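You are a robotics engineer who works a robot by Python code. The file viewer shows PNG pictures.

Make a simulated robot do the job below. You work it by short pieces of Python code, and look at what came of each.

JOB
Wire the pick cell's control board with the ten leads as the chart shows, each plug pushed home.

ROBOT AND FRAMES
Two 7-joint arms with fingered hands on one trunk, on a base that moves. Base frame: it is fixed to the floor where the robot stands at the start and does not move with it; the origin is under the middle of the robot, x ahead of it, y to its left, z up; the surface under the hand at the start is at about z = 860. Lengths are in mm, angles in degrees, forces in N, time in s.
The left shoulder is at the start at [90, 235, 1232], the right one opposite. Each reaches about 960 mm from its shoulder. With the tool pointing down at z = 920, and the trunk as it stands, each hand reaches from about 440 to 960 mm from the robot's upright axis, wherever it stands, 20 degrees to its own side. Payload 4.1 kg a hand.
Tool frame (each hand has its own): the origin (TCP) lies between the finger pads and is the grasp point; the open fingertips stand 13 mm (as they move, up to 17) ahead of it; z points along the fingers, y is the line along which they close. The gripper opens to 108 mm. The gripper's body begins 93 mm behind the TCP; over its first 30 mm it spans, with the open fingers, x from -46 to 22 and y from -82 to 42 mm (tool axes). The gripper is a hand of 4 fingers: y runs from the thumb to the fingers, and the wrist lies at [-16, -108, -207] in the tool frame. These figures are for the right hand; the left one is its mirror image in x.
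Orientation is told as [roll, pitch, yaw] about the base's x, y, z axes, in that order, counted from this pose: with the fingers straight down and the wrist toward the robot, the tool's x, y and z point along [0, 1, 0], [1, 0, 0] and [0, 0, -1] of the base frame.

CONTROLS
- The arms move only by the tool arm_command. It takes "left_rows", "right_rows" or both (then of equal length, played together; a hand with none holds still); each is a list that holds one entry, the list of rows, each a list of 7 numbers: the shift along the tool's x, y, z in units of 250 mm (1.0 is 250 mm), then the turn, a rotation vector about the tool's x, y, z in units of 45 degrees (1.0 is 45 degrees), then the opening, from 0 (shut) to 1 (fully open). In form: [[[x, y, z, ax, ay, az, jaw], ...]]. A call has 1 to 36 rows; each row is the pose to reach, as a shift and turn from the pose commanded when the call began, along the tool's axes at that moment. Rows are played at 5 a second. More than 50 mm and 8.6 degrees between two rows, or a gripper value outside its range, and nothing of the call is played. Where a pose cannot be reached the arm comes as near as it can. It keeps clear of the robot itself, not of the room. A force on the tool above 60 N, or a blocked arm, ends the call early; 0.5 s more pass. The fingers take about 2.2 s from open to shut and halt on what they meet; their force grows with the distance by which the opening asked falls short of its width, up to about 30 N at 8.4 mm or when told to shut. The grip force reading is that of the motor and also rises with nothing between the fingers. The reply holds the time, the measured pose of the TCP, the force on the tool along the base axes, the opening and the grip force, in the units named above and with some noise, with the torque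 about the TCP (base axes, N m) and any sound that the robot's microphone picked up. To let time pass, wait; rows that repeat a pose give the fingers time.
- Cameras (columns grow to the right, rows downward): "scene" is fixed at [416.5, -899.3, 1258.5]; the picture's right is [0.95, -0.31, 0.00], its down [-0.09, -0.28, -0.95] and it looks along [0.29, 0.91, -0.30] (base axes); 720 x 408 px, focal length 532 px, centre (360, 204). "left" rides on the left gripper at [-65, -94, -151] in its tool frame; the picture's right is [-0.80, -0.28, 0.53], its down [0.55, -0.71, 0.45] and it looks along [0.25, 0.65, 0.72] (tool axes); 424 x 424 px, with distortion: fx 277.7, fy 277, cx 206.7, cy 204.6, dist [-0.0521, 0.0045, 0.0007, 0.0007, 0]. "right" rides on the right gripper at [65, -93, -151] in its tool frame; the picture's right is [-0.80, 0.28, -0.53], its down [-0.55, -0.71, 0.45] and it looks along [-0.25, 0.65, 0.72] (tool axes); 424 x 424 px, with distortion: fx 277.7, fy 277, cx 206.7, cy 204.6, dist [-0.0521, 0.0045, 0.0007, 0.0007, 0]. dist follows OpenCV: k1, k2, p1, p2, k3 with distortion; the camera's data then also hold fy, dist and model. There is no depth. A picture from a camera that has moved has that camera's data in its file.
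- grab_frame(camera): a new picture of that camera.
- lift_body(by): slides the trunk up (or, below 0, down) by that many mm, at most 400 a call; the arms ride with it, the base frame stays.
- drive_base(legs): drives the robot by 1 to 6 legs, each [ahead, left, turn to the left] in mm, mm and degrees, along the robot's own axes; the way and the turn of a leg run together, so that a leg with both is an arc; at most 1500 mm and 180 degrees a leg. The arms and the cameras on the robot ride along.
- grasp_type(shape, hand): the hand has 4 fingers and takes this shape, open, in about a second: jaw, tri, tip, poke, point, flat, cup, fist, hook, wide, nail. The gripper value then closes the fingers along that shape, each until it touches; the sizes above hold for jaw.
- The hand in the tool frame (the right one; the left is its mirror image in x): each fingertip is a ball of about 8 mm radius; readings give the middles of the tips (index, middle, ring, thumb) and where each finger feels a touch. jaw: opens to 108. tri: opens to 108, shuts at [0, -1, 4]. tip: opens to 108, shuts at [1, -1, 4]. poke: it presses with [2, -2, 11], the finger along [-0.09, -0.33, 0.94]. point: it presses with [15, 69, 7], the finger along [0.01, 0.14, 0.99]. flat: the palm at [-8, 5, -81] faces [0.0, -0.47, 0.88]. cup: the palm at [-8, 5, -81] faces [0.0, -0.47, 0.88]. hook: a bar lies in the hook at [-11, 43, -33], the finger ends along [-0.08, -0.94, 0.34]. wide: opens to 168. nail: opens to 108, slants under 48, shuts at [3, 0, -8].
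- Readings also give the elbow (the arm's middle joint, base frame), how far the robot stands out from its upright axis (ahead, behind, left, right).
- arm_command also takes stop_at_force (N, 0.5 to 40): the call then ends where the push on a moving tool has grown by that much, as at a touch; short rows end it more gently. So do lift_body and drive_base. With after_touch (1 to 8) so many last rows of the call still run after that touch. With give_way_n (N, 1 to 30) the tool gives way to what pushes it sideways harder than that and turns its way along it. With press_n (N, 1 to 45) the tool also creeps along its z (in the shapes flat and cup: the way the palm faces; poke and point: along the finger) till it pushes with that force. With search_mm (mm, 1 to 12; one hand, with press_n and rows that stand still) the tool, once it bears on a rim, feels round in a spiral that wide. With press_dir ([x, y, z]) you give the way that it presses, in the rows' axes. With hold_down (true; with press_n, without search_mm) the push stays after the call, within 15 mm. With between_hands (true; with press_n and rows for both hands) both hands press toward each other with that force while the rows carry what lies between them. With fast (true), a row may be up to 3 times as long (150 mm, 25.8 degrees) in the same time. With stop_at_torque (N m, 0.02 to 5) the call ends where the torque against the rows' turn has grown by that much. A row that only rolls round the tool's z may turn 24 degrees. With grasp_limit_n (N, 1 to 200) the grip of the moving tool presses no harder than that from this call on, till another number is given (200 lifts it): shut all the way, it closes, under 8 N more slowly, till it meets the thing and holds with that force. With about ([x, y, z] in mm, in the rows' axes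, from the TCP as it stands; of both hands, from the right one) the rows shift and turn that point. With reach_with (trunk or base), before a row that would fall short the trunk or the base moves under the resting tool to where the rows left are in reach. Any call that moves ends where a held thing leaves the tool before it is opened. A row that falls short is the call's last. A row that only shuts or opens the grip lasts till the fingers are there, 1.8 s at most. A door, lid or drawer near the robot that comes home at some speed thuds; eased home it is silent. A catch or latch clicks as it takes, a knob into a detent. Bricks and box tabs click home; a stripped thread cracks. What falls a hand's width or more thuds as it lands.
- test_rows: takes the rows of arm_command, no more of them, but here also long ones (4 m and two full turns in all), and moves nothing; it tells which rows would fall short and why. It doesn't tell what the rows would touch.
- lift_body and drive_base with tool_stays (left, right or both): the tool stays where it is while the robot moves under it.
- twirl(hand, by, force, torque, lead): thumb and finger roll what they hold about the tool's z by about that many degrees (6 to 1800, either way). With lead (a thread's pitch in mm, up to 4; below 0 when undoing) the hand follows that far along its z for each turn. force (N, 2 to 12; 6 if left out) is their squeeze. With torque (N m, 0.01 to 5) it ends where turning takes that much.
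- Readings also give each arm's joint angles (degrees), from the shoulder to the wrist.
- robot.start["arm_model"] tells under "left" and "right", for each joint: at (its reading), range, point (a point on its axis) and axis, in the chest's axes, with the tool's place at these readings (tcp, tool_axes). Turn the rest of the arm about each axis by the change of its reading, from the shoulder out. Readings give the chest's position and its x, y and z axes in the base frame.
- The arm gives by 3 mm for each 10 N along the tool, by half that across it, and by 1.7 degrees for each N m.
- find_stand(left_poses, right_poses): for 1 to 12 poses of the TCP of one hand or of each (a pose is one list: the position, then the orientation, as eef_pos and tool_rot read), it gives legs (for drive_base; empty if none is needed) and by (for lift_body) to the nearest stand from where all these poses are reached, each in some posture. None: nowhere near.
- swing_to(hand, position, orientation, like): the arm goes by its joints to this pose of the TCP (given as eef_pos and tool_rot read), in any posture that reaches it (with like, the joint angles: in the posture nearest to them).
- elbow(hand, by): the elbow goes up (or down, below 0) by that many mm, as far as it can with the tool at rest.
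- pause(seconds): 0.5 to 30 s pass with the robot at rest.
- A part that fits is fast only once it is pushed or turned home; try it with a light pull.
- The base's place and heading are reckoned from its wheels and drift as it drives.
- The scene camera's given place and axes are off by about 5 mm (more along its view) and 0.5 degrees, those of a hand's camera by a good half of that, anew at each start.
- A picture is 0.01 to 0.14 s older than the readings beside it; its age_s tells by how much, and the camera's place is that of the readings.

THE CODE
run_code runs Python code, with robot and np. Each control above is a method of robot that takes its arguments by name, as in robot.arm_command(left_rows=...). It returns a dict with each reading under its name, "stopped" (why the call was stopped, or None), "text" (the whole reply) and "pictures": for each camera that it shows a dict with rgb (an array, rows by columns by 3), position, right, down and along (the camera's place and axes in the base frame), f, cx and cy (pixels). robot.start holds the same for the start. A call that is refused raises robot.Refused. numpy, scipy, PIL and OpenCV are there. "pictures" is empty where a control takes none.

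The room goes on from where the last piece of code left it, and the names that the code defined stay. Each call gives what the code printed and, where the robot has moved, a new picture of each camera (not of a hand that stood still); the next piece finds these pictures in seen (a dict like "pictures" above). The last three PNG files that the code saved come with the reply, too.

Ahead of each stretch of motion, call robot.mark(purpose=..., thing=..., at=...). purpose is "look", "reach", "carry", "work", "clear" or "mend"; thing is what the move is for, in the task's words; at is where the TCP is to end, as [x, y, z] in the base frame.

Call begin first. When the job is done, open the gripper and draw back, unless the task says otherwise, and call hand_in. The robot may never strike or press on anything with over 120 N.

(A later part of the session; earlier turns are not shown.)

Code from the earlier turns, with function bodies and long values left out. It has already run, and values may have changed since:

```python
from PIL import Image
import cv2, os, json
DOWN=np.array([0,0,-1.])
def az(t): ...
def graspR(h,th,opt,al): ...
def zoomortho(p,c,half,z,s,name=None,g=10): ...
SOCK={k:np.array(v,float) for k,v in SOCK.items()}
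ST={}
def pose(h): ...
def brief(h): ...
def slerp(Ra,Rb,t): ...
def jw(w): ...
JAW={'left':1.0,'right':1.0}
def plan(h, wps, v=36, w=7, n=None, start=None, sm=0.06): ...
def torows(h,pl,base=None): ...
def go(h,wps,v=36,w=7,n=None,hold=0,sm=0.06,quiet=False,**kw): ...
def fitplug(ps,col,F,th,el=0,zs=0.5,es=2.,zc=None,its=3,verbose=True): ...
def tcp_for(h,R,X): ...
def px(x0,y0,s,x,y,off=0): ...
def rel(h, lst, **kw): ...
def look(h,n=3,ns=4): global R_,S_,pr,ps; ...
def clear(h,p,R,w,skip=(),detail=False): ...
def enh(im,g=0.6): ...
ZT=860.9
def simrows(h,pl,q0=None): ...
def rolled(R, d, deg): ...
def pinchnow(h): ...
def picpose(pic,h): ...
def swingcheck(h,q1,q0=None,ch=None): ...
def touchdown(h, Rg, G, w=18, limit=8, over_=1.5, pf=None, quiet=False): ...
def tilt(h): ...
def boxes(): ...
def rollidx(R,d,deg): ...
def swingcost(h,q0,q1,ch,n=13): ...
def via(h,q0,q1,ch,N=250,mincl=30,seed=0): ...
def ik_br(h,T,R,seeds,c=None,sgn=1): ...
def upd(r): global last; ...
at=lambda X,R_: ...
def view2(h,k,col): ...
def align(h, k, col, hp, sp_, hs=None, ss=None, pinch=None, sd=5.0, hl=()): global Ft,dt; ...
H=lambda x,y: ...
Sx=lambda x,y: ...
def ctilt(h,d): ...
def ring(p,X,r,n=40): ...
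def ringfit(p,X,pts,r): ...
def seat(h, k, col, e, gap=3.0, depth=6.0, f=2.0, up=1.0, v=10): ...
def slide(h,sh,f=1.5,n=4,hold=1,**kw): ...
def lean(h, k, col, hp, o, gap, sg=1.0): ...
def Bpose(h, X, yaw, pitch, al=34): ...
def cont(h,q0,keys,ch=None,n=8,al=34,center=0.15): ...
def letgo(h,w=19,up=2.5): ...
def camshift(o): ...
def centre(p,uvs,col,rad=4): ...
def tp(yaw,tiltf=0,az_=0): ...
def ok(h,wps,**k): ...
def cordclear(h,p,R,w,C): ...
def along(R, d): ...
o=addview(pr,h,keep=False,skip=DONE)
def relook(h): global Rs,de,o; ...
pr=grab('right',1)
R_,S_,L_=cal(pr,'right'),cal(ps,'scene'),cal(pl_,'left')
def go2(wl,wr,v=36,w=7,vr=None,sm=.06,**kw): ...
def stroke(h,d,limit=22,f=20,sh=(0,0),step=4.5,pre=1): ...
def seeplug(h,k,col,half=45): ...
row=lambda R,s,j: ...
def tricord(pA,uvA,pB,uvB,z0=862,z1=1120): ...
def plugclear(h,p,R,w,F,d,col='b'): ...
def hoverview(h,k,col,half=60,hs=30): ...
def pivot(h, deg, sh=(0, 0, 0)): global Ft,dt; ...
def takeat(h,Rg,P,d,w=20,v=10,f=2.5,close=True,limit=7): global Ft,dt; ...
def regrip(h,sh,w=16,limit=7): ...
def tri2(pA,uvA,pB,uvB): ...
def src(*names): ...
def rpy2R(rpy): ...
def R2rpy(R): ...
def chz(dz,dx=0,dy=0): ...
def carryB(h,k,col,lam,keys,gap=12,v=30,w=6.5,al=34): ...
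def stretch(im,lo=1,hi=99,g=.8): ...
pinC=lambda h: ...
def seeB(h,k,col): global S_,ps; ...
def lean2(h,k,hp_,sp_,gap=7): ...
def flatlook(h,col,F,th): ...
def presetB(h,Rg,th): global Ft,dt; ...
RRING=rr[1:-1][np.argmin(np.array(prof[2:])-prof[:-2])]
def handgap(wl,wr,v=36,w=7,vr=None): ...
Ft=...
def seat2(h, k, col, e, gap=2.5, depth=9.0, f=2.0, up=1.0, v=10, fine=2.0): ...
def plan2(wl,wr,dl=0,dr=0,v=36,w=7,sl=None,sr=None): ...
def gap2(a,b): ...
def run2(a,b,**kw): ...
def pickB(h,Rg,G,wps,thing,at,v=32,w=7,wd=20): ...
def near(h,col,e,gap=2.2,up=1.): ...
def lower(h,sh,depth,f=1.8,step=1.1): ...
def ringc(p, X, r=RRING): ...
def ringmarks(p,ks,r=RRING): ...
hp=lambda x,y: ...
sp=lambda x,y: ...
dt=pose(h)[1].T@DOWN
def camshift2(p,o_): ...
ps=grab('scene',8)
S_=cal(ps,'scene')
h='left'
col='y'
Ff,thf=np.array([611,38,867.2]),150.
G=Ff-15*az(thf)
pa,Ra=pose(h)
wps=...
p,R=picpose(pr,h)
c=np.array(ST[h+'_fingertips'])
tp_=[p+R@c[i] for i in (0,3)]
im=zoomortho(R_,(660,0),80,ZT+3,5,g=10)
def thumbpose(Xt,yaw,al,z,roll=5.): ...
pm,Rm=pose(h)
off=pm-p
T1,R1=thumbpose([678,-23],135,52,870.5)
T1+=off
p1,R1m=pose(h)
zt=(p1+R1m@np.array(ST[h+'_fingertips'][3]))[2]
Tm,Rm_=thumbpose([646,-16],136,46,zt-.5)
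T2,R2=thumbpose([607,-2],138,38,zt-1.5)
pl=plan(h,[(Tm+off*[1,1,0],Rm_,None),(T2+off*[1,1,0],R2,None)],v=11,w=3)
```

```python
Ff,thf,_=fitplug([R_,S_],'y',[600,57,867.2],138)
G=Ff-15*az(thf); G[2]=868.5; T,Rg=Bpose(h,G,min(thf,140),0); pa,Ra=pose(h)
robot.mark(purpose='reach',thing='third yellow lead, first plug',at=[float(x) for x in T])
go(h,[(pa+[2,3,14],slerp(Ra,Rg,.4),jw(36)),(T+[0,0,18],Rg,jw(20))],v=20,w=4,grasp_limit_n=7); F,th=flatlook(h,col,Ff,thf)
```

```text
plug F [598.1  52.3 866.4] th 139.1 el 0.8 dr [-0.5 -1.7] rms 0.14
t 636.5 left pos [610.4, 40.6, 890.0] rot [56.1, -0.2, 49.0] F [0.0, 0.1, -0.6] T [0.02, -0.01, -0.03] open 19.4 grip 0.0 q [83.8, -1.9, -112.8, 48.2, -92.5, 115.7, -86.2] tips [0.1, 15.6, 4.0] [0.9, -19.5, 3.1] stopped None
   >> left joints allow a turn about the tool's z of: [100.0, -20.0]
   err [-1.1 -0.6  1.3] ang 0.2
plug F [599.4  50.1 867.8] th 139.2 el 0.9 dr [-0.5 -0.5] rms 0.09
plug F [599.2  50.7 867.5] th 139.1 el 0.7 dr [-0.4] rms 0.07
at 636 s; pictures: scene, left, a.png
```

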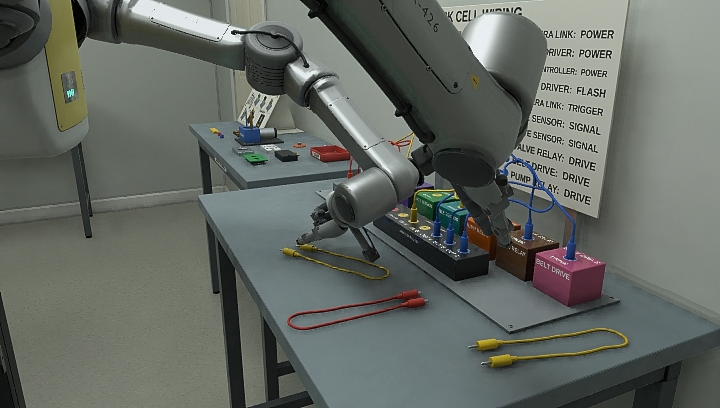

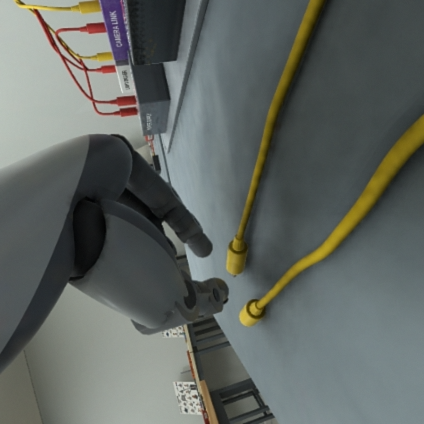

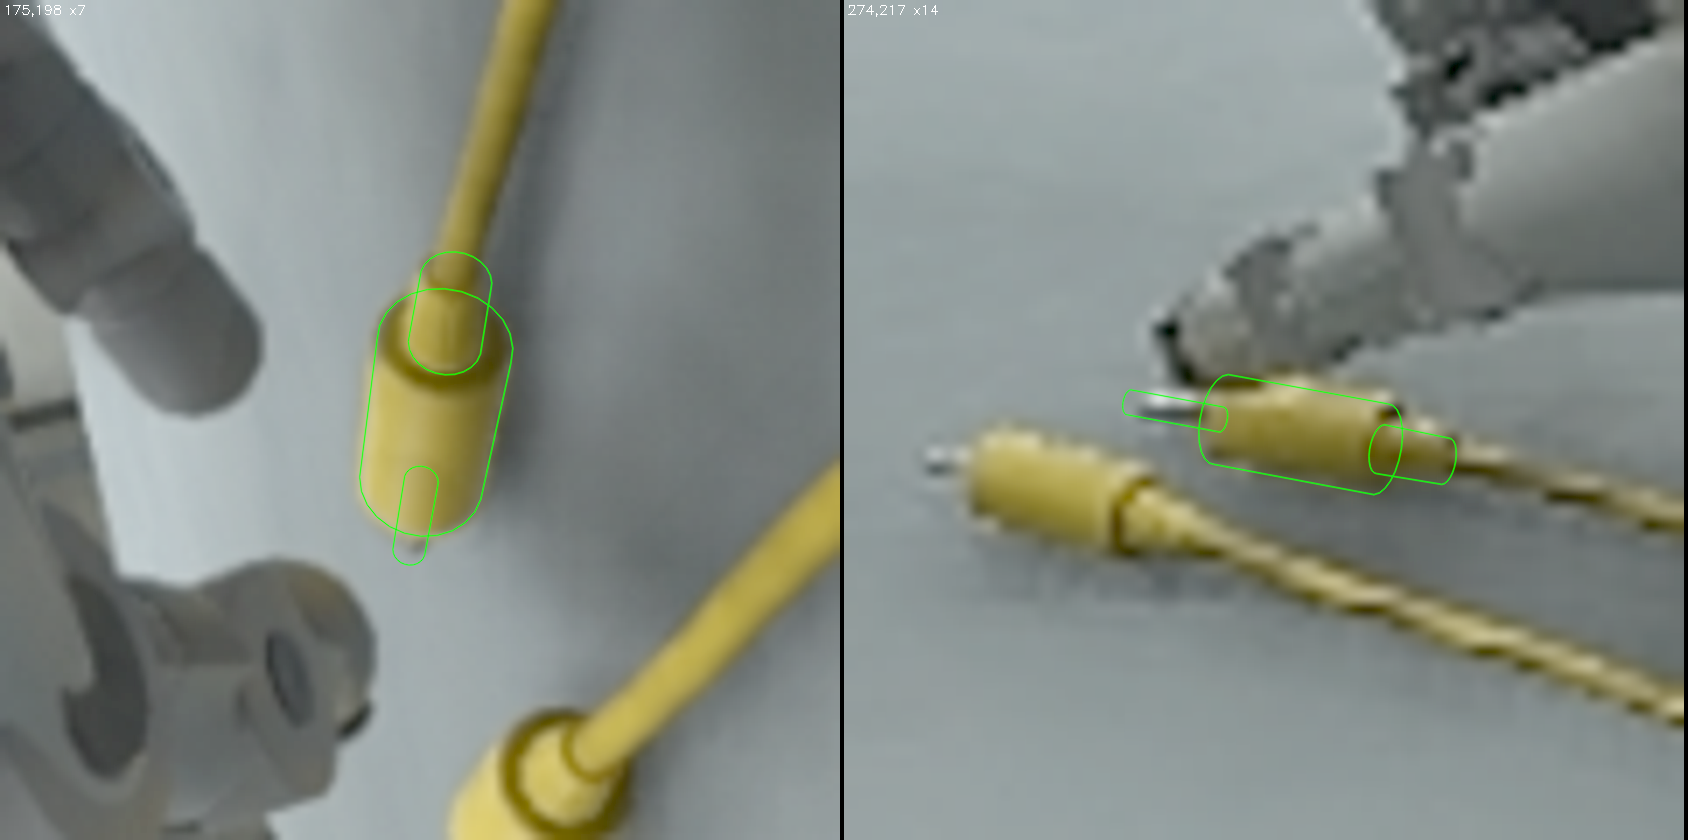

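```python
k='AIB'; lam=189; yaw=135.5
G=F-15*az(th); G[2]=867.2; Rg=graspR(h,yaw,'B',34); presetB(h,Rg,th)
keys=[([622,32,940],138,25),([695,0,1000],160,65),([772,-26,972],187,88)]
wps,Ti=carryB(h,k,col,lam,keys,gap=10); T=tcp_for(h,Rg,G)
pl=plan(h,[(T,Rg,0)]+wps,v=32,w=7); simrows(h,pl); print([clear(h,a,b,8,('table','board'),True)[:2] for a,b,j in pl[::2]]); print(clear(h,wps[-1][0]-[0,0,25],wps[-1][1],16,('ctrl',),True)); print(min(handgap(wps,[(None,None,None)])))
if pickB(h,Rg,G,wps,'third yellow lead, first plug to ARM CONTROLLER: IN B',Ti): seeB(h,k,col)
```

```text
sim: q [93, 0, -108, 45, -107, 94, -4] worst 5 minmarg 2 arm 95 maxstep 8 elbow [ 576.   96. 1281.]
[(85.7, 'ctrl'), (85.1, 'ctrl'), (101.2, 'ctrl'), (120.4, 'cordAIA'), (122.4, 'cordAIA'), (118.5, 'cordAIA'), (111.7, 'cordAIA'), (93.4, 'cordAIA'), (70.9, 'cordAIA'), (44.9, 'cordAIA'), (10.8, 'cordAIA')]
(1.3, 'plugAIA', [-5.0, 29.0, -20.0])
127
21 rows: every row is in reach
down [0.8 0.1 1.4] [0.9, -0.4, 0.3] stop [[-3.7, 19.3, 12.7], None, None, None]
t 640.3 left pos [612.7, 38.7, 870.7] rot [56.4, 0.0, 45.7] F [0.1, 0.5, 3.4] T [0.05, -0.02, 0.04] open 6.4 grip 8.0 q [81.9, -3.5, -112.5, 46.3, -96.7, 114.8, -88.9] tips [-1.3, 11.3, 3.9] [0.0, -12.0, 2.2] stopped None
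   >> left_touch: [[-2.5, 8.1, 6.0], -, -, [-0.9, -7.4, 5.0]]
   >> left joints allow a turn about the tool's z of: [90.0, -20.0]
moved [-0.1  0.   0.5]
contact vec idx [-1.2 -3.2  2.1] thumb [-0.9  4.6  2.8] touch dist 15.6 tips 23.4
[[-1.8, 6.3, 5.3], None, None, [-0.7, -7.1, 3.5]]
tilt idx 6 thumb 0 mean 3 | axial -0.5 -0.7 | touch dist 13.6 tips 26.3
t 645.9 left pos [822.1, -21.2, 948.5] rot [-34.1, -1.5, 98.6] F [-0.5, 0.8, 0.0] T [0.01, -0.02, 0.04] open 7.7 grip 3.4 q [93.7, 0.7, -109.6, 47.4, -105.0, 92.9, -2.3] tips [-1.8, 10.7, 3.3] [-0.4, -12.8, 3.3] stopped None
   >> left_touch: [[-1.3, 6.5, 5.4], -, -, [-0.4, -5.4, 3.8]]
   >> left joints allow a turn about the tool's z of: [130.0, -210.0]
   err [-0.7 -1.   0.1] ang 0.5
tilt idx 10 thumb 2 mean 6 | axial 2.1 0.2 | touch dist 12.0 tips 23.5
left PC(0.3,-2.0|0.09) AP(0.2,-1.5|0.10) CT(-0.0,-1.9|0.06) GS(-0.1,-1.5|0.05)
de [-0.2  0.7  0.6]
tip-sock [-2.6 -0.6 10.4]
scene crop [409 198] x20 off 804
at 646 s; pictures: scene, left, c.png, a.png
```

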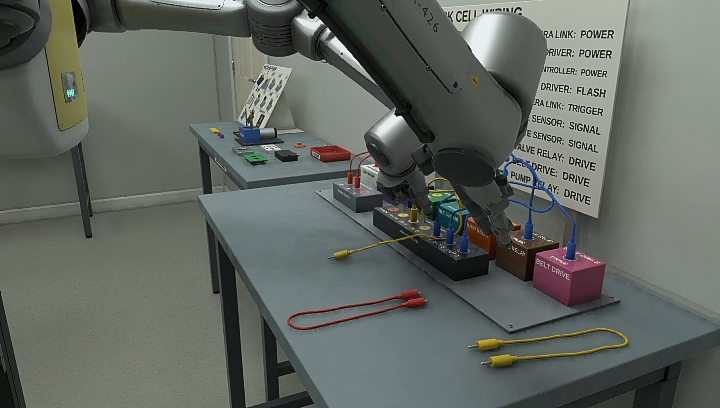

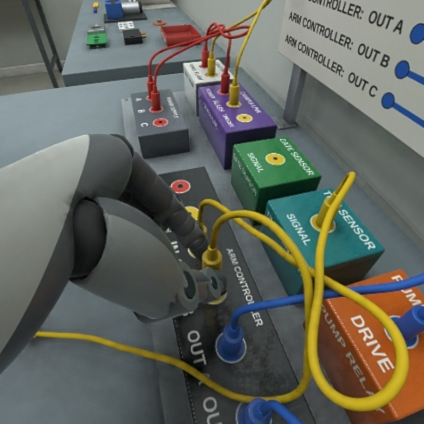

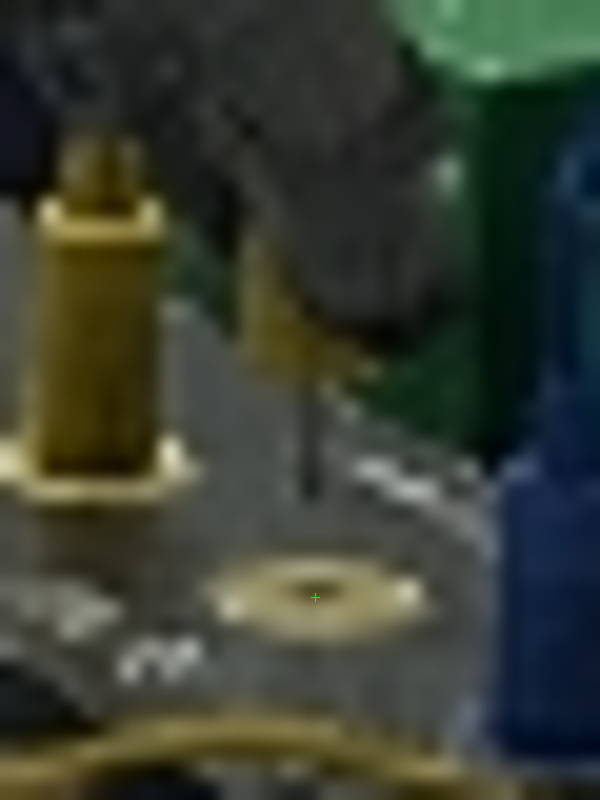

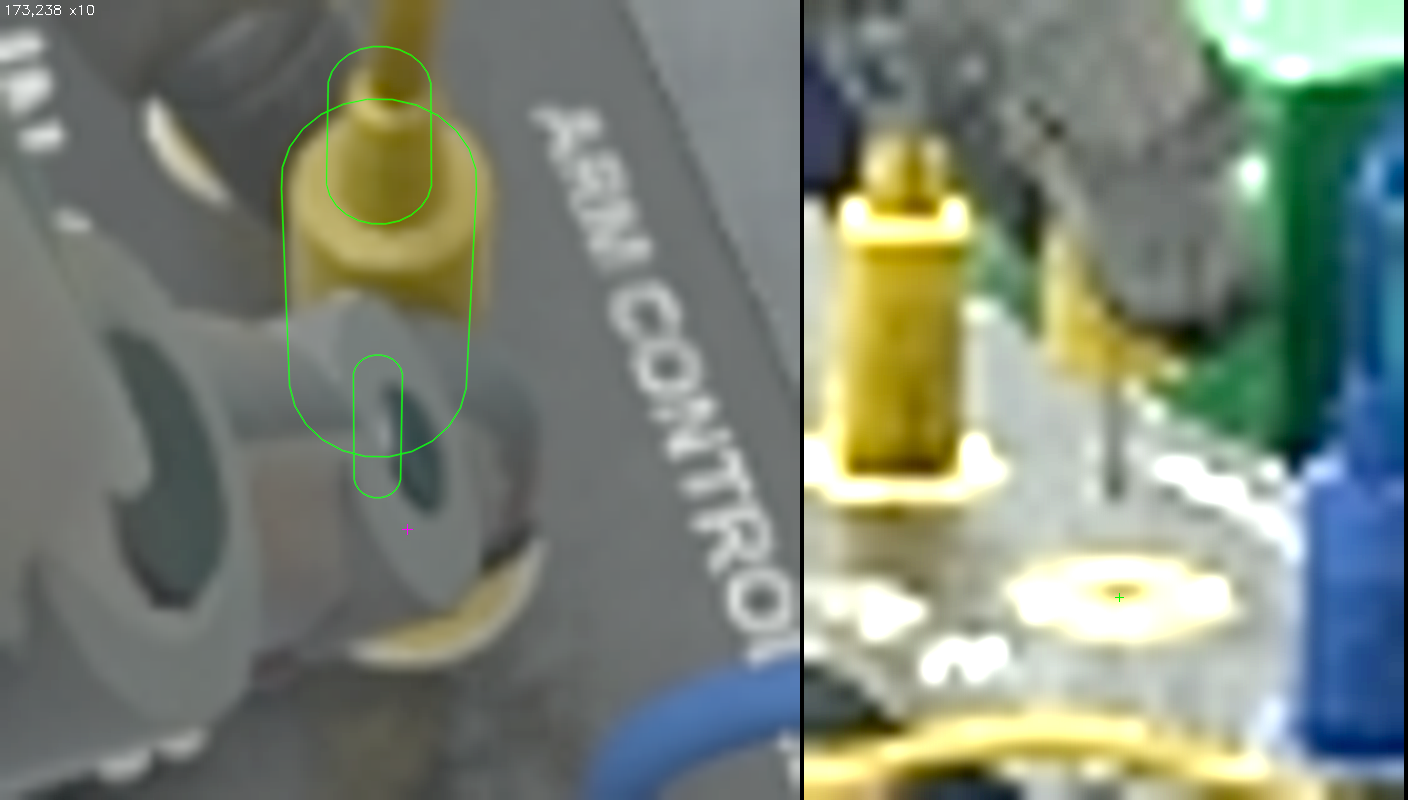

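```python
hp=lambda x,y:px(173,238,10,x,y); sp=lambda x,y:px(409,198,20,x,y,804)
uvs=ringfit(R_,SOCK[k],[hp(352,655),hp(410,668),hp(470,650),hp(518,606),hp(546,548)],RRING)
e=align(h,k,col,[(-25,hp(392,192),.4),(-35,hp(398,92),1.2)],[(14.7,sp(1109,499),.4),(0,sp(1111,358),.4)],hs=[(SOCK[a],o[a]) for a in o]+[(SOCK[k],uvs)],ss=sp(1120,597),sd=4,hl=[(hp(389,300),.35)])
print(Ft,dt*100)
robot.mark(purpose='work',thing='third yellow lead, plug into ARM CONTROLLER: IN B',at=[float(x) for x in pose(h)[0]+e-[0,0,14.7]])
near(h,col,e); seeB(h,k,col)
```

```text
ring off [-0.1 -1.3] res [-0.   0.2 -0.1 -0.3  0.2]
e [ 1.8 -1.  -9.7] sd [0.7 1.5 0.7] dir [   0.4    2.9 -100. ] delta [-0.1  0.9  0.6] maxres 2.3
[ 5.5 -1.2 17.8] [55.7  0.1 83.1]
tilt idx 10 thumb 5 mean 7 | axial -0.5 0.1 | touch dist 12.1 tips 24.5
left PC(-1.2,-2.1|0.10) AP(-1.0,-1.7|0.05) CT(-1.0,-1.4|0.06) GS(-1.0,-1.4|0.05)
de [1.  1.5 0. ]
tip-sock [ 0.1 -0.4  1.5]
scene crop [409 198] x20 off 804
at 647 s; pictures: scene, left, c.png, a.png
```

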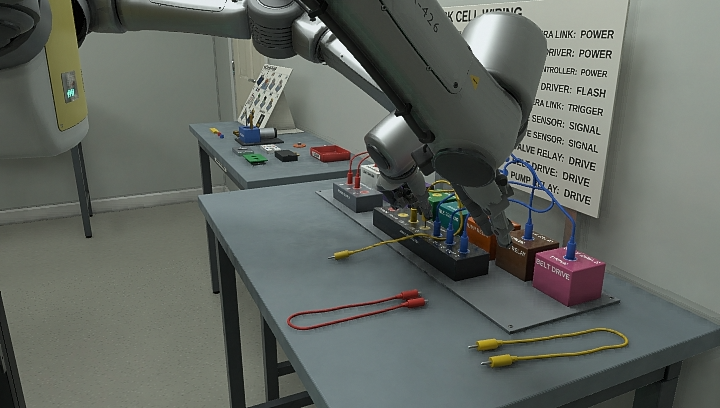

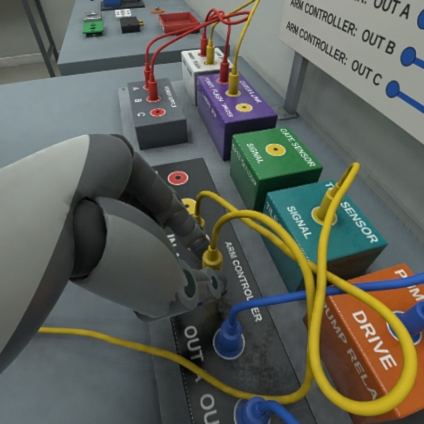

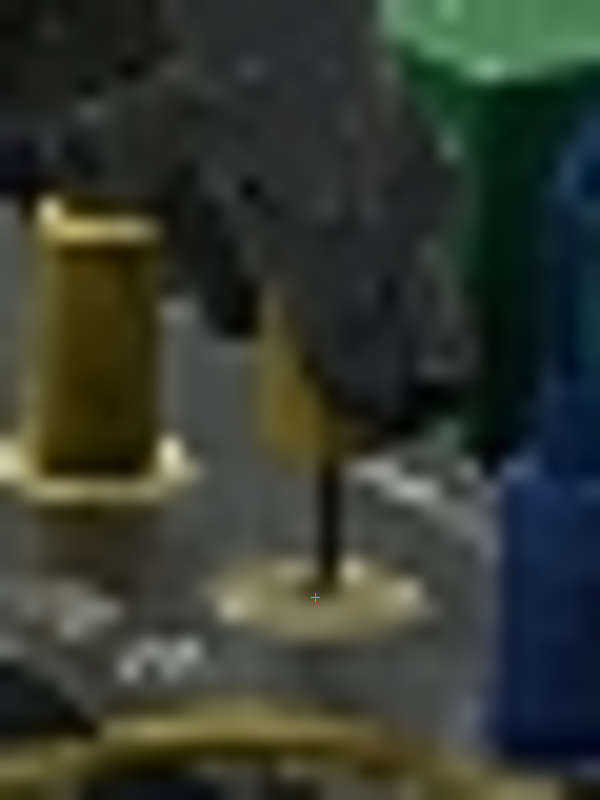

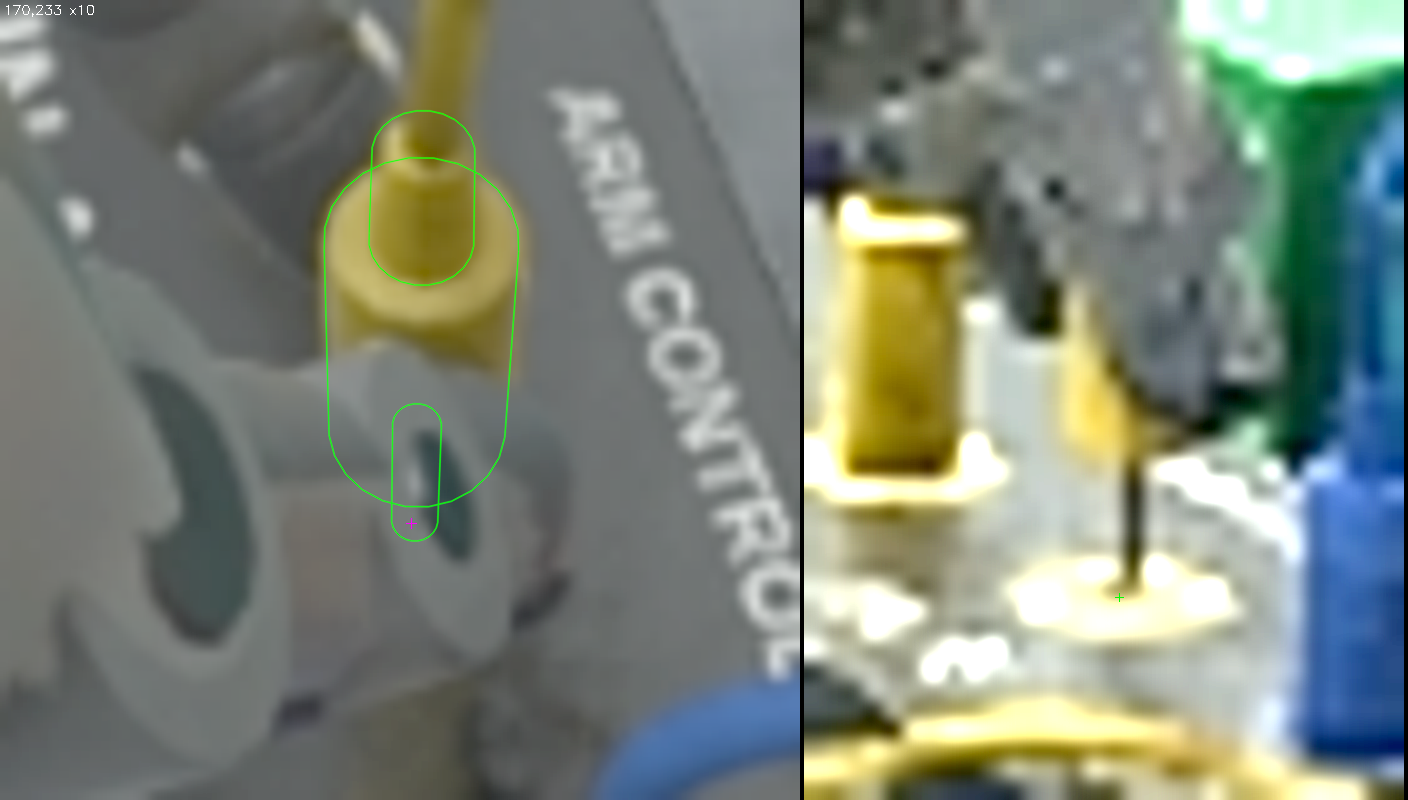

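```python
def lower(h,sh,depth,f=1.8,fine=4.4):
    p0=pose(h)[0]; z=list(np.arange(1.1,fine+.01,1.1)); z+=list(np.arange(z[-1]+1.7,depth+.5,1.7))
    rel(h,[([sh[0],sh[1],0],0.)]+[([sh[0],sh[1],-a],0.) for a in z],stop_at_force=f); brief(h); print('moved',pose(h)[0]-p0); ctilt(h,dt)
lower(h,(-.7,.3),11); seeB(h,k,col)
```

```text
t 649.3 left pos [823.4, -22.2, 935.2] rot [-33.7, 0.0, 98.6] F [0.4, 2.1, 0.5] T [0.04, 0.01, 0.03] open 6.5 grip 3.6 q [92.4, 0.8, -109.6, 46.8, -105.4, 91.0, -2.0] tips [-1.2, 11.4, 4.9] [0.9, -11.9, 3.7] stopped stopped in row 8 (left hand): the force on the tool changed by as much as was asked; the commanded pose now lies on the row's line, as far along as the tool got
   >> left_touch: [[-1.8, 7.2, 5.3], -, -, [-1.4, -6.2, 4.1]]
   >> left joints allow a turn about the tool's z of: [130.0, -210.0]
   >> stopped in row 8 (left hand): the force on the tool changed by as much as was asked; the commanded pose now lies on the row's line, as far along as the tool got
moved [-0.5  0.5 -5.2]
tilt idx 10 thumb 21 mean 15 | axial -0.0 -0.9 | touch dist 13.5 tips 23.4
left PC(-0.4,-2.2|0.10) AP(-0.4,-2.0|0.04) CT(-0.8,-2.4|0.06) GS(-0.7,-2.0|0.04)
de [0.4 1.2 0.6]
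tip-sock [ 0.3  0.3 -3.9]
scene crop [409 198] x20 off 804
at 649 s; pictures: scene, left, c.png, a.png
```

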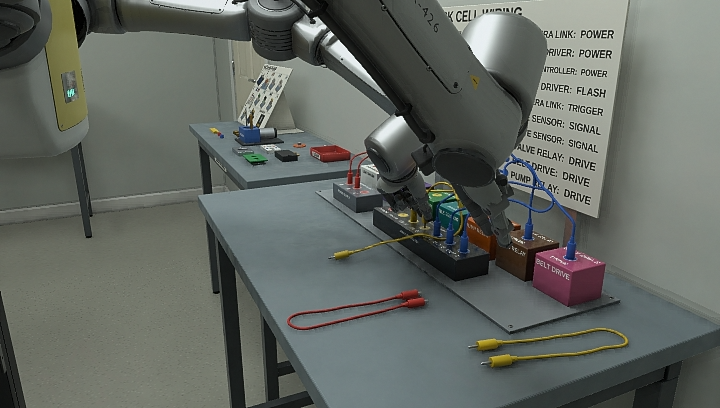

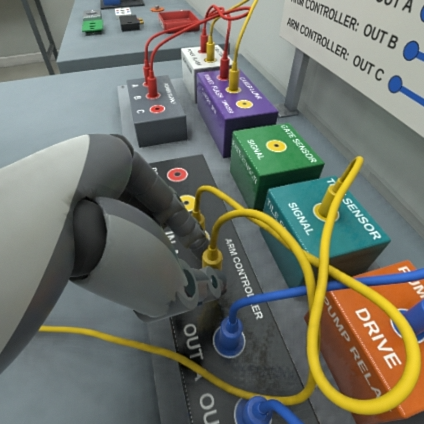

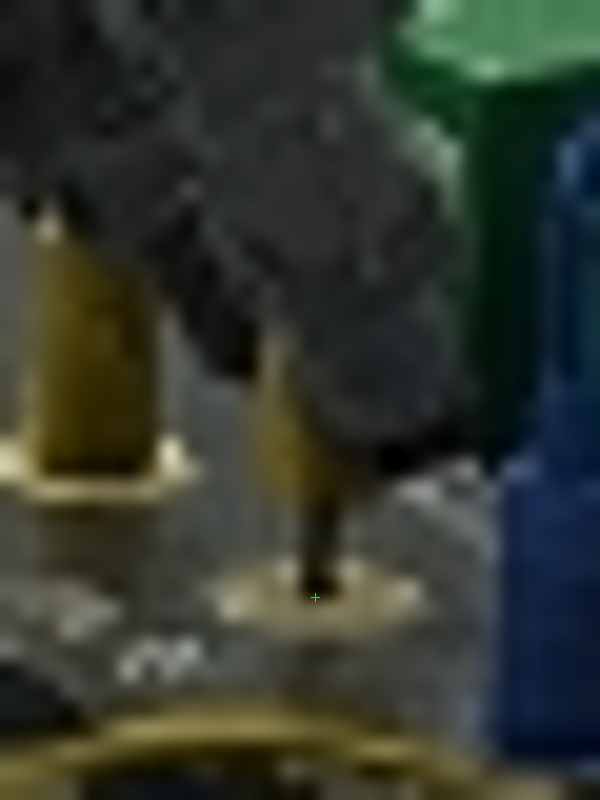

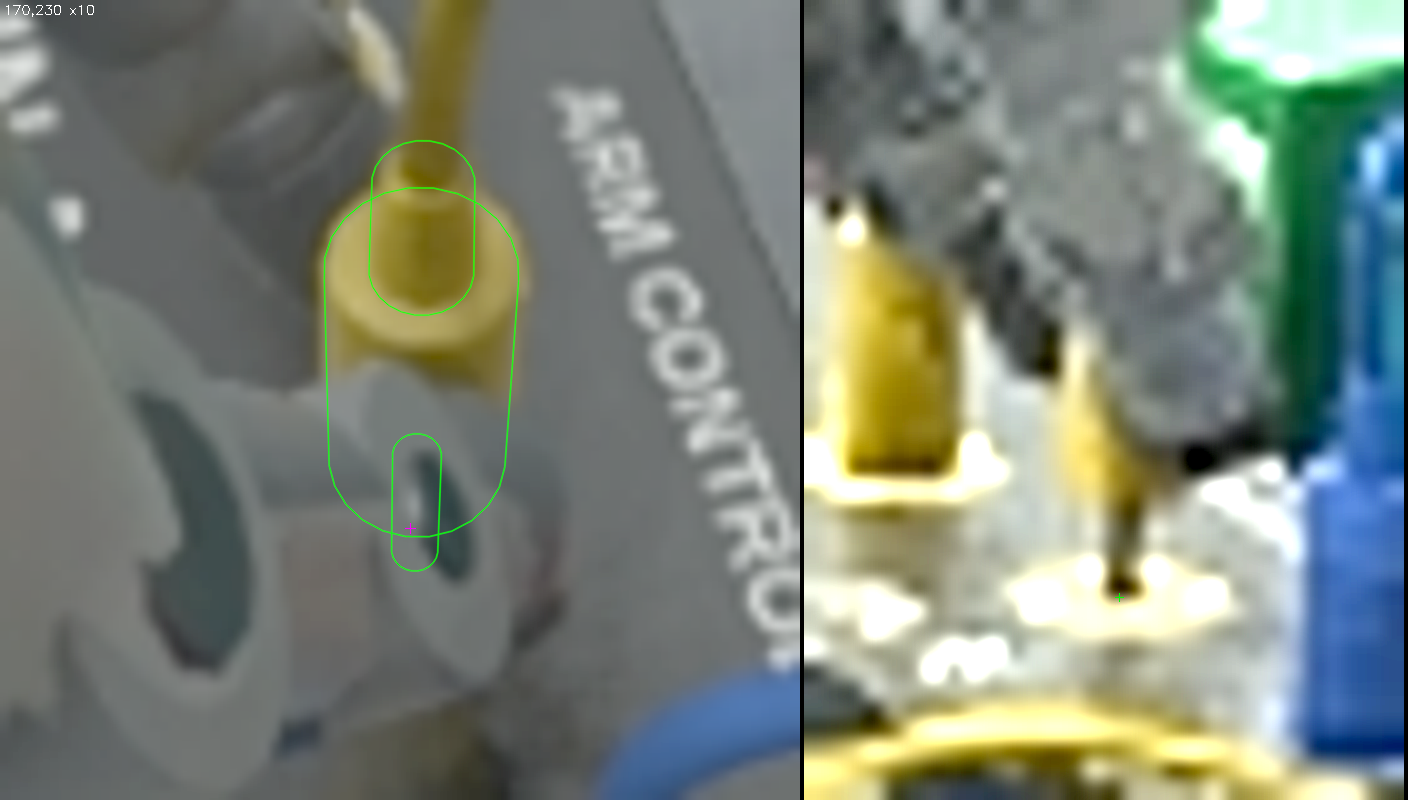

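```python
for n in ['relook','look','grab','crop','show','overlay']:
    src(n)
print(pose(h)); print(Ft,dt); print(SOCK['AIB'])
```

```text
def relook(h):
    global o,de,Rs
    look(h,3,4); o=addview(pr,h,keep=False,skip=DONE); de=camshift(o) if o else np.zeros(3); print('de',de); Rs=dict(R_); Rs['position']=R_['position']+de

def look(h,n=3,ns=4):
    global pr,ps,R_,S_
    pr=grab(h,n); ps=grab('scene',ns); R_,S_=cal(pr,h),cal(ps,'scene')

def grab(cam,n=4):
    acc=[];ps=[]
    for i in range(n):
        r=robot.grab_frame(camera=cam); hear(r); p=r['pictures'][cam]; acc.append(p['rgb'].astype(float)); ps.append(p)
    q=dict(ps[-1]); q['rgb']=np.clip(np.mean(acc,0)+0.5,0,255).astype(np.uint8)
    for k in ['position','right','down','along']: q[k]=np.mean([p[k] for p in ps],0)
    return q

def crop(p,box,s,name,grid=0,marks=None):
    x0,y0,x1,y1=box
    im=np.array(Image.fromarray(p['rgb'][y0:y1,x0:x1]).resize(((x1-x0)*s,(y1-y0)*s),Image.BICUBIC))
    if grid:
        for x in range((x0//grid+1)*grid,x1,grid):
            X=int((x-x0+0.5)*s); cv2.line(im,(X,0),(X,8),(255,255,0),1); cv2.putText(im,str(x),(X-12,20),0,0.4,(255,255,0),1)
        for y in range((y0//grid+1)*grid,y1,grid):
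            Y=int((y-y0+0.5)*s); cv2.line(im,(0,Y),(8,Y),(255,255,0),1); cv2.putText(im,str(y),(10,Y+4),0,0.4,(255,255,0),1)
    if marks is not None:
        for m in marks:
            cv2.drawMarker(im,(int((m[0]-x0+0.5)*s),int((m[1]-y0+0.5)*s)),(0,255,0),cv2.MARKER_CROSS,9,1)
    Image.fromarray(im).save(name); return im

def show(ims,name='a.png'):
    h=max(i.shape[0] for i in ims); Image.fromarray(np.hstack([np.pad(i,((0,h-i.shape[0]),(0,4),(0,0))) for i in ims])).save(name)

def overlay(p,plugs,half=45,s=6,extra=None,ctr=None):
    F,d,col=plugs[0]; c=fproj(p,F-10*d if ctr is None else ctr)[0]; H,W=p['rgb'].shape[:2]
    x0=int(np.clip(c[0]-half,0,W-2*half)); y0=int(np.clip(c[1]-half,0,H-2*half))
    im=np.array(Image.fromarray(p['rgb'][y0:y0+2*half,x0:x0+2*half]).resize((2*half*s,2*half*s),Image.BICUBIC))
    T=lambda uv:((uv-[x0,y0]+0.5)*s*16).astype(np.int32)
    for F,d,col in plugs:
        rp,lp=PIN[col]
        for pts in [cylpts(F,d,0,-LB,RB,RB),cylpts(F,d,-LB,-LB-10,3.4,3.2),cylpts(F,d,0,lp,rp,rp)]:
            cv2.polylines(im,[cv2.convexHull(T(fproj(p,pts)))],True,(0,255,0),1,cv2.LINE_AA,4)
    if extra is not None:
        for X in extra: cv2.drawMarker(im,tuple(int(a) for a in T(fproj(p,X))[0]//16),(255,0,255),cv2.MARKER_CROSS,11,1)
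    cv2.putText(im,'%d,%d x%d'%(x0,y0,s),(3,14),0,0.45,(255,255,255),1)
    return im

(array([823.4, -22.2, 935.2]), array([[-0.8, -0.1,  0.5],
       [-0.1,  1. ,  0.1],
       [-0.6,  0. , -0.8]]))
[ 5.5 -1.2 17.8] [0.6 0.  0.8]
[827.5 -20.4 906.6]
at 649 s; pictures: none, as the robot has not moved
```

```python
seeB(h,'AIB','y'); brief(h); ctilt(h,dt)
p,R=pose(h); print('dir',R@dt, 'pinch world',p+R@pinchnow(h), 'F',p+R@Ft)
Image.fromarray(cv2.resize(pr['rgb'],None,fx=2,fy=2,interpolation=cv2.INTER_CUBIC)).save('b.png')
Image.fromarray(cv2.resize(ps['rgb'],None,fx=2,fy=2,interpolation=cv2.INTER_CUBIC)).save('c.png')
```

```text
left PC(-0.4,-2.2|0.10) AP(-0.5,-2.0|0.04) CT(-0.8,-2.4|0.06) GS(-0.7,-2.0|0.04)
de [0.4 1.3 0.5]
tip-sock [ 0.4  0.3 -4. ]
scene crop [409 198] x20 off 804
t 649.3 left pos [823.4, -22.2, 935.2] rot [-33.7, 0.0, 98.6] F [0.4, 2.1, 0.5] T [0.04, 0.01, 0.03] open 6.5 grip 3.6 q [92.4, 0.8, -109.6, 46.8, -105.4, 91.0, -2.0] tips [-1.2, 11.4, 4.9] [0.9, -11.9, 3.7] stopped stopped in row 8 (left hand): the force on the tool changed by as much as was asked; the commanded pose now lies on the row's line, as far along as the tool got
   >> left_touch: [[-1.8, 7.2, 5.3], -, -, [-1.4, -6.2, 4.1]]
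   >> left joints allow a turn about the tool's z of: [130.0, -210.0]
   >> stopped in row 8 (left hand): the force on the tool changed by as much as was asked; the commanded pose now lies on the row's line, as far along as the tool got
tilt idx 10 thumb 21 mean 15 | axial -0.0 -0.9 | touch dist 13.5 tips 23.4
dir [-0.  0. -1.] pinch world [827.2 -21.1 932.2] F [828.8 -22.6 917.3]
at 649 s; pictures: a.png, b.png, c.png
```

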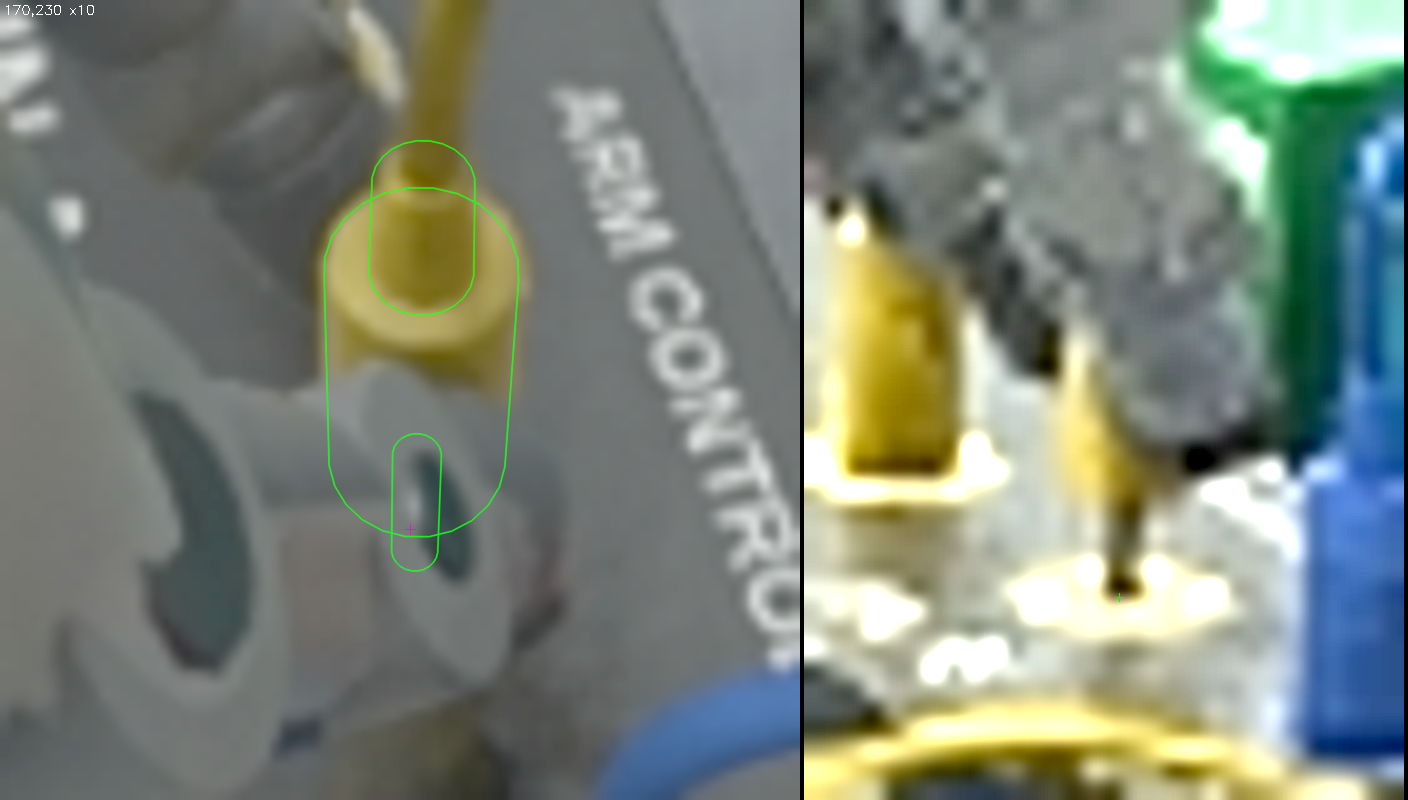

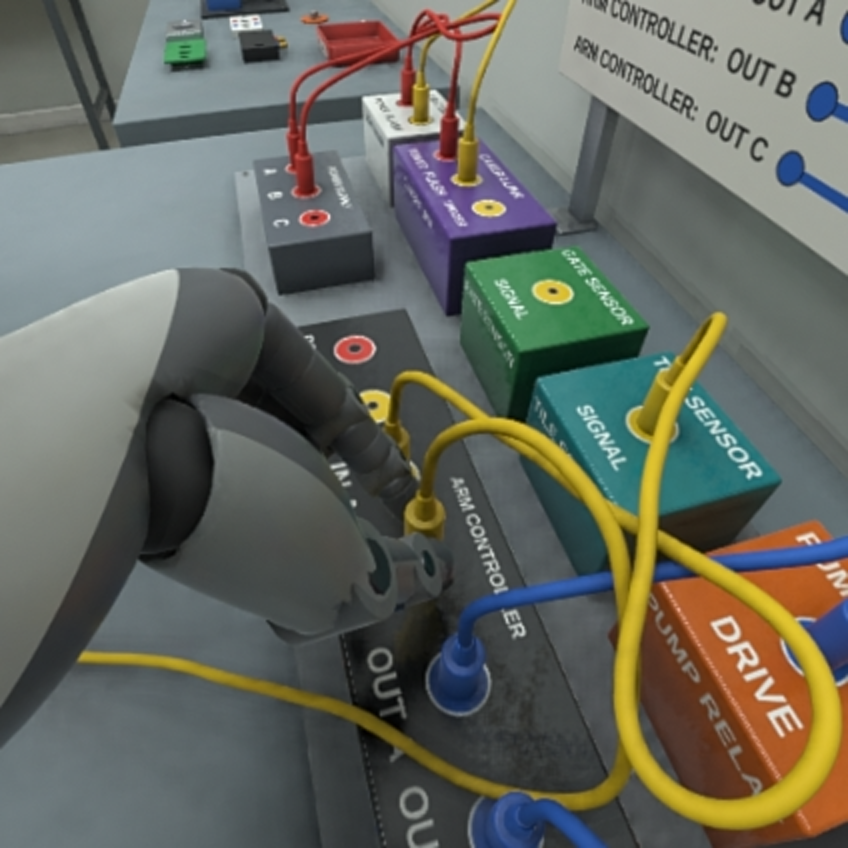

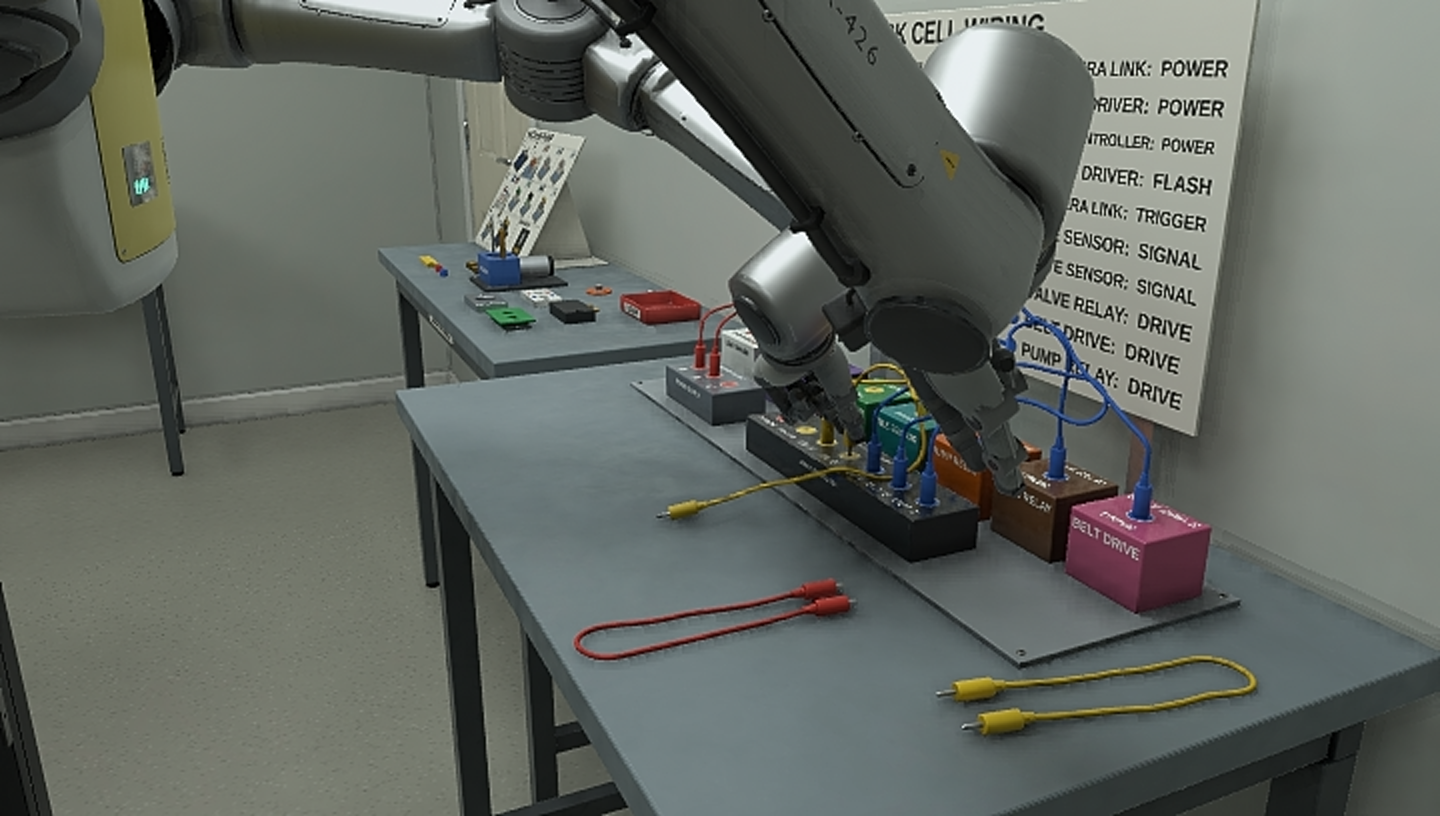

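```python
robot.mark(purpose='work',thing='yellow plug into ARM CONTROLLER: IN B',at=[826,-21.5,924])
rel(h,[([0,.7,0],0.)]); brief(h)
lower(h,(0,0),3.3,f=2.5,fine=3.3)
seeB(h,'AIB','y')
```

```text
t 649.8 left pos [823.5, -21.1, 934.3] rot [-33.7, -0.1, 98.6] F [0.1, 0.4, 1.0] T [0.01, -0.03, -0.01] open 6.5 grip 3.8 q [92.4, 0.8, -109.6, 47.0, -105.4, 91.0, -1.8] tips [-1.2, 11.4, 4.9] [0.9, -11.9, 3.7] stopped None
   >> left_touch: [[-2.1, 6.3, 4.6], -, -, [-0.9, -5.7, 4.0]]
   >> left joints allow a turn about the tool's z of: [130.0, -210.0]
t 651.3 left pos [824.1, -20.5, 934.9] rot [-33.7, -0.1, 98.6] F [-1.0, -0.6, 1.0] T [0.02, 0.0, -0.02] open 5.4 grip 5.3 q [92.3, 0.9, -109.6, 47.0, -105.4, 90.9, -1.8] tips [-0.2, 10.9, 4.9] [0.3, -13.6, 3.0] stopped stopped in row 4 (left hand): the force on the tool changed by as much as was asked; the commanded pose now lies on the row's line, as far along as the tool got
   >> left_touch: [[-1.5, 5.7, 5.5], -, -, [-1.6, -5.6, 4.2]]
   >> left joints allow a turn about the tool's z of: [130.0, -210.0]
   >> stopped in row 4 (left hand): the force on the tool changed by as much as was asked; the commanded pose now lies on the row's line, as far along as the tool got
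moved [0.6 0.6 0.6]
tilt idx 15 thumb 16 mean 15 | axial -0.2 -0.1 | touch dist 11.4 tips 24.6
left PC(-1.4,-3.8|0.12) AP(-1.4,-2.9|0.05) CT(-2.3,-4.3|0.06) GS(-2.2,-3.2|0.04)
de [1.4 1.2 1.5]
tip-sock [-0.1  1.5 -4.8]
scene crop [409 198] x20 off 804
at 651 s; pictures: scene, c.png, a.png
```

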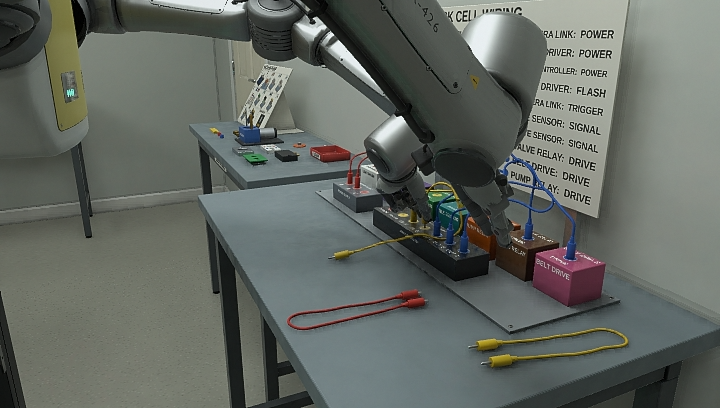

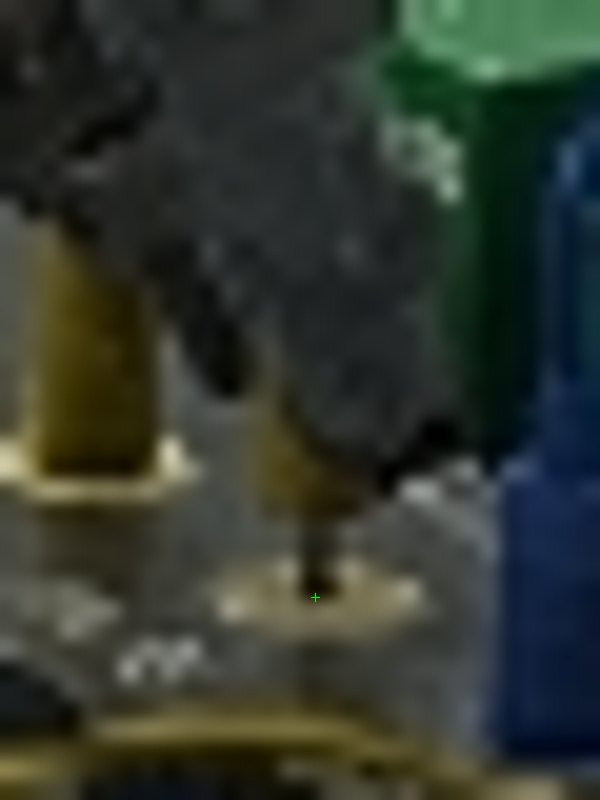

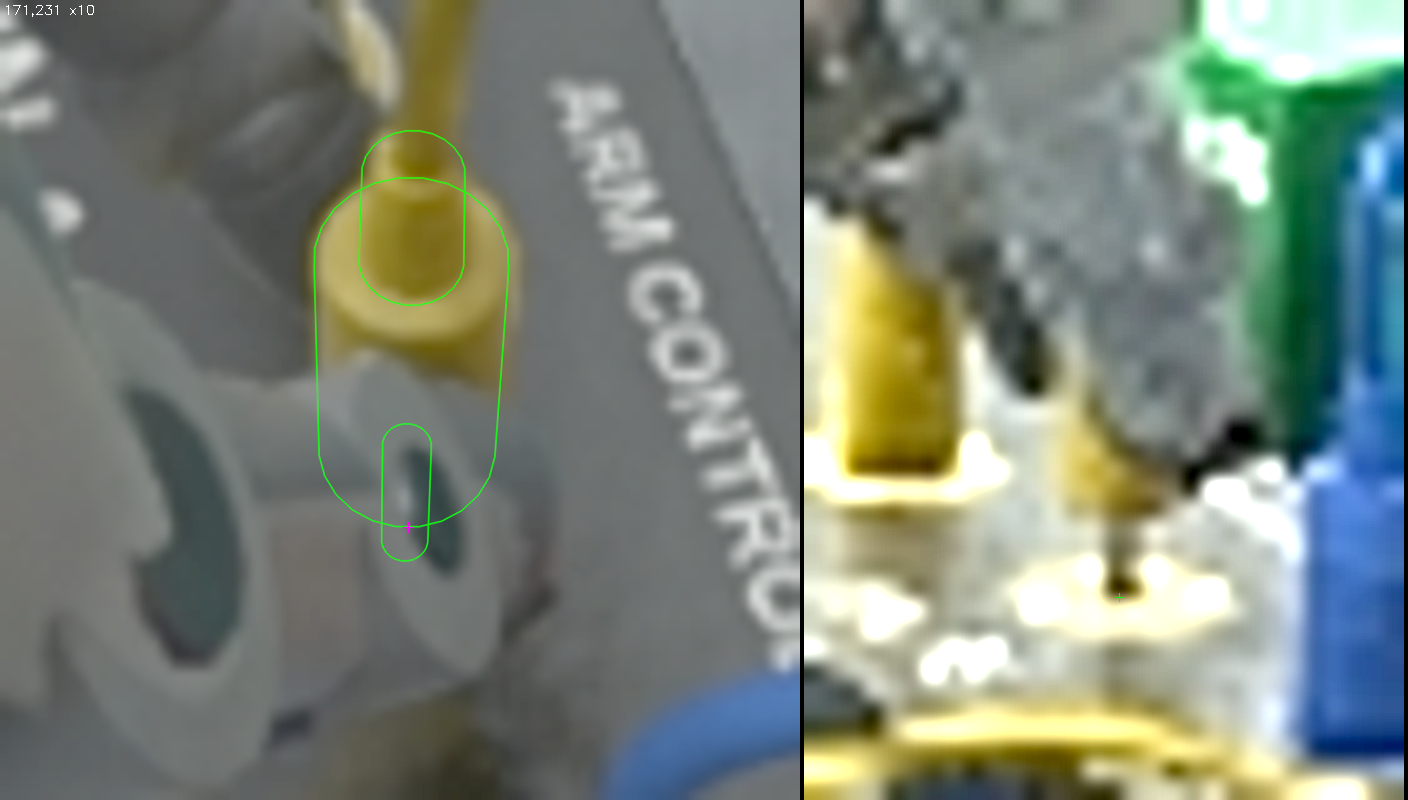

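```python
dt=pose(h)[1].T@DOWN
regrip(h,3.2*az(9)+[0,-.4,0.5],w=15.5)
seeB(h,'AIB','y')
```

```text
t 653.8 left pos [826.7, -21.0, 935.3] rot [-33.7, 0.0, 98.6] F [0.3, 0.2, 0.3] T [0.01, -0.01, 0.03] open 3.3 grip 3.5 q [92.3, 0.7, -109.6, 46.1, -105.5, 90.8, -2.5] tips [-0.2, 10.9, 4.9] [-0.9, -12.6, 3.4] stopped None
   >> left_touch: [[1.3, 6.0, 4.2], -, -, [0.9, -5.6, 2.9]]
   >> left joints allow a turn about the tool's z of: [130.0, -210.0]
tilt idx -18 thumb -14 mean -16 | axial 0.3 0.6 | touch dist 11.7 tips 23.6
left PC(-2.1,0.3|0.08) AP(-1.8,-0.1|0.04) CT(-1.8,0.2|0.06) GS(-1.7,0.2|0.05)
de [ 1.9  0.3 -0.3]
tip-sock [ 3.6  1.3 -4.9]
scene crop [409 198] x20 off 804
at 654 s; pictures: scene, left, c.png, a.png
```

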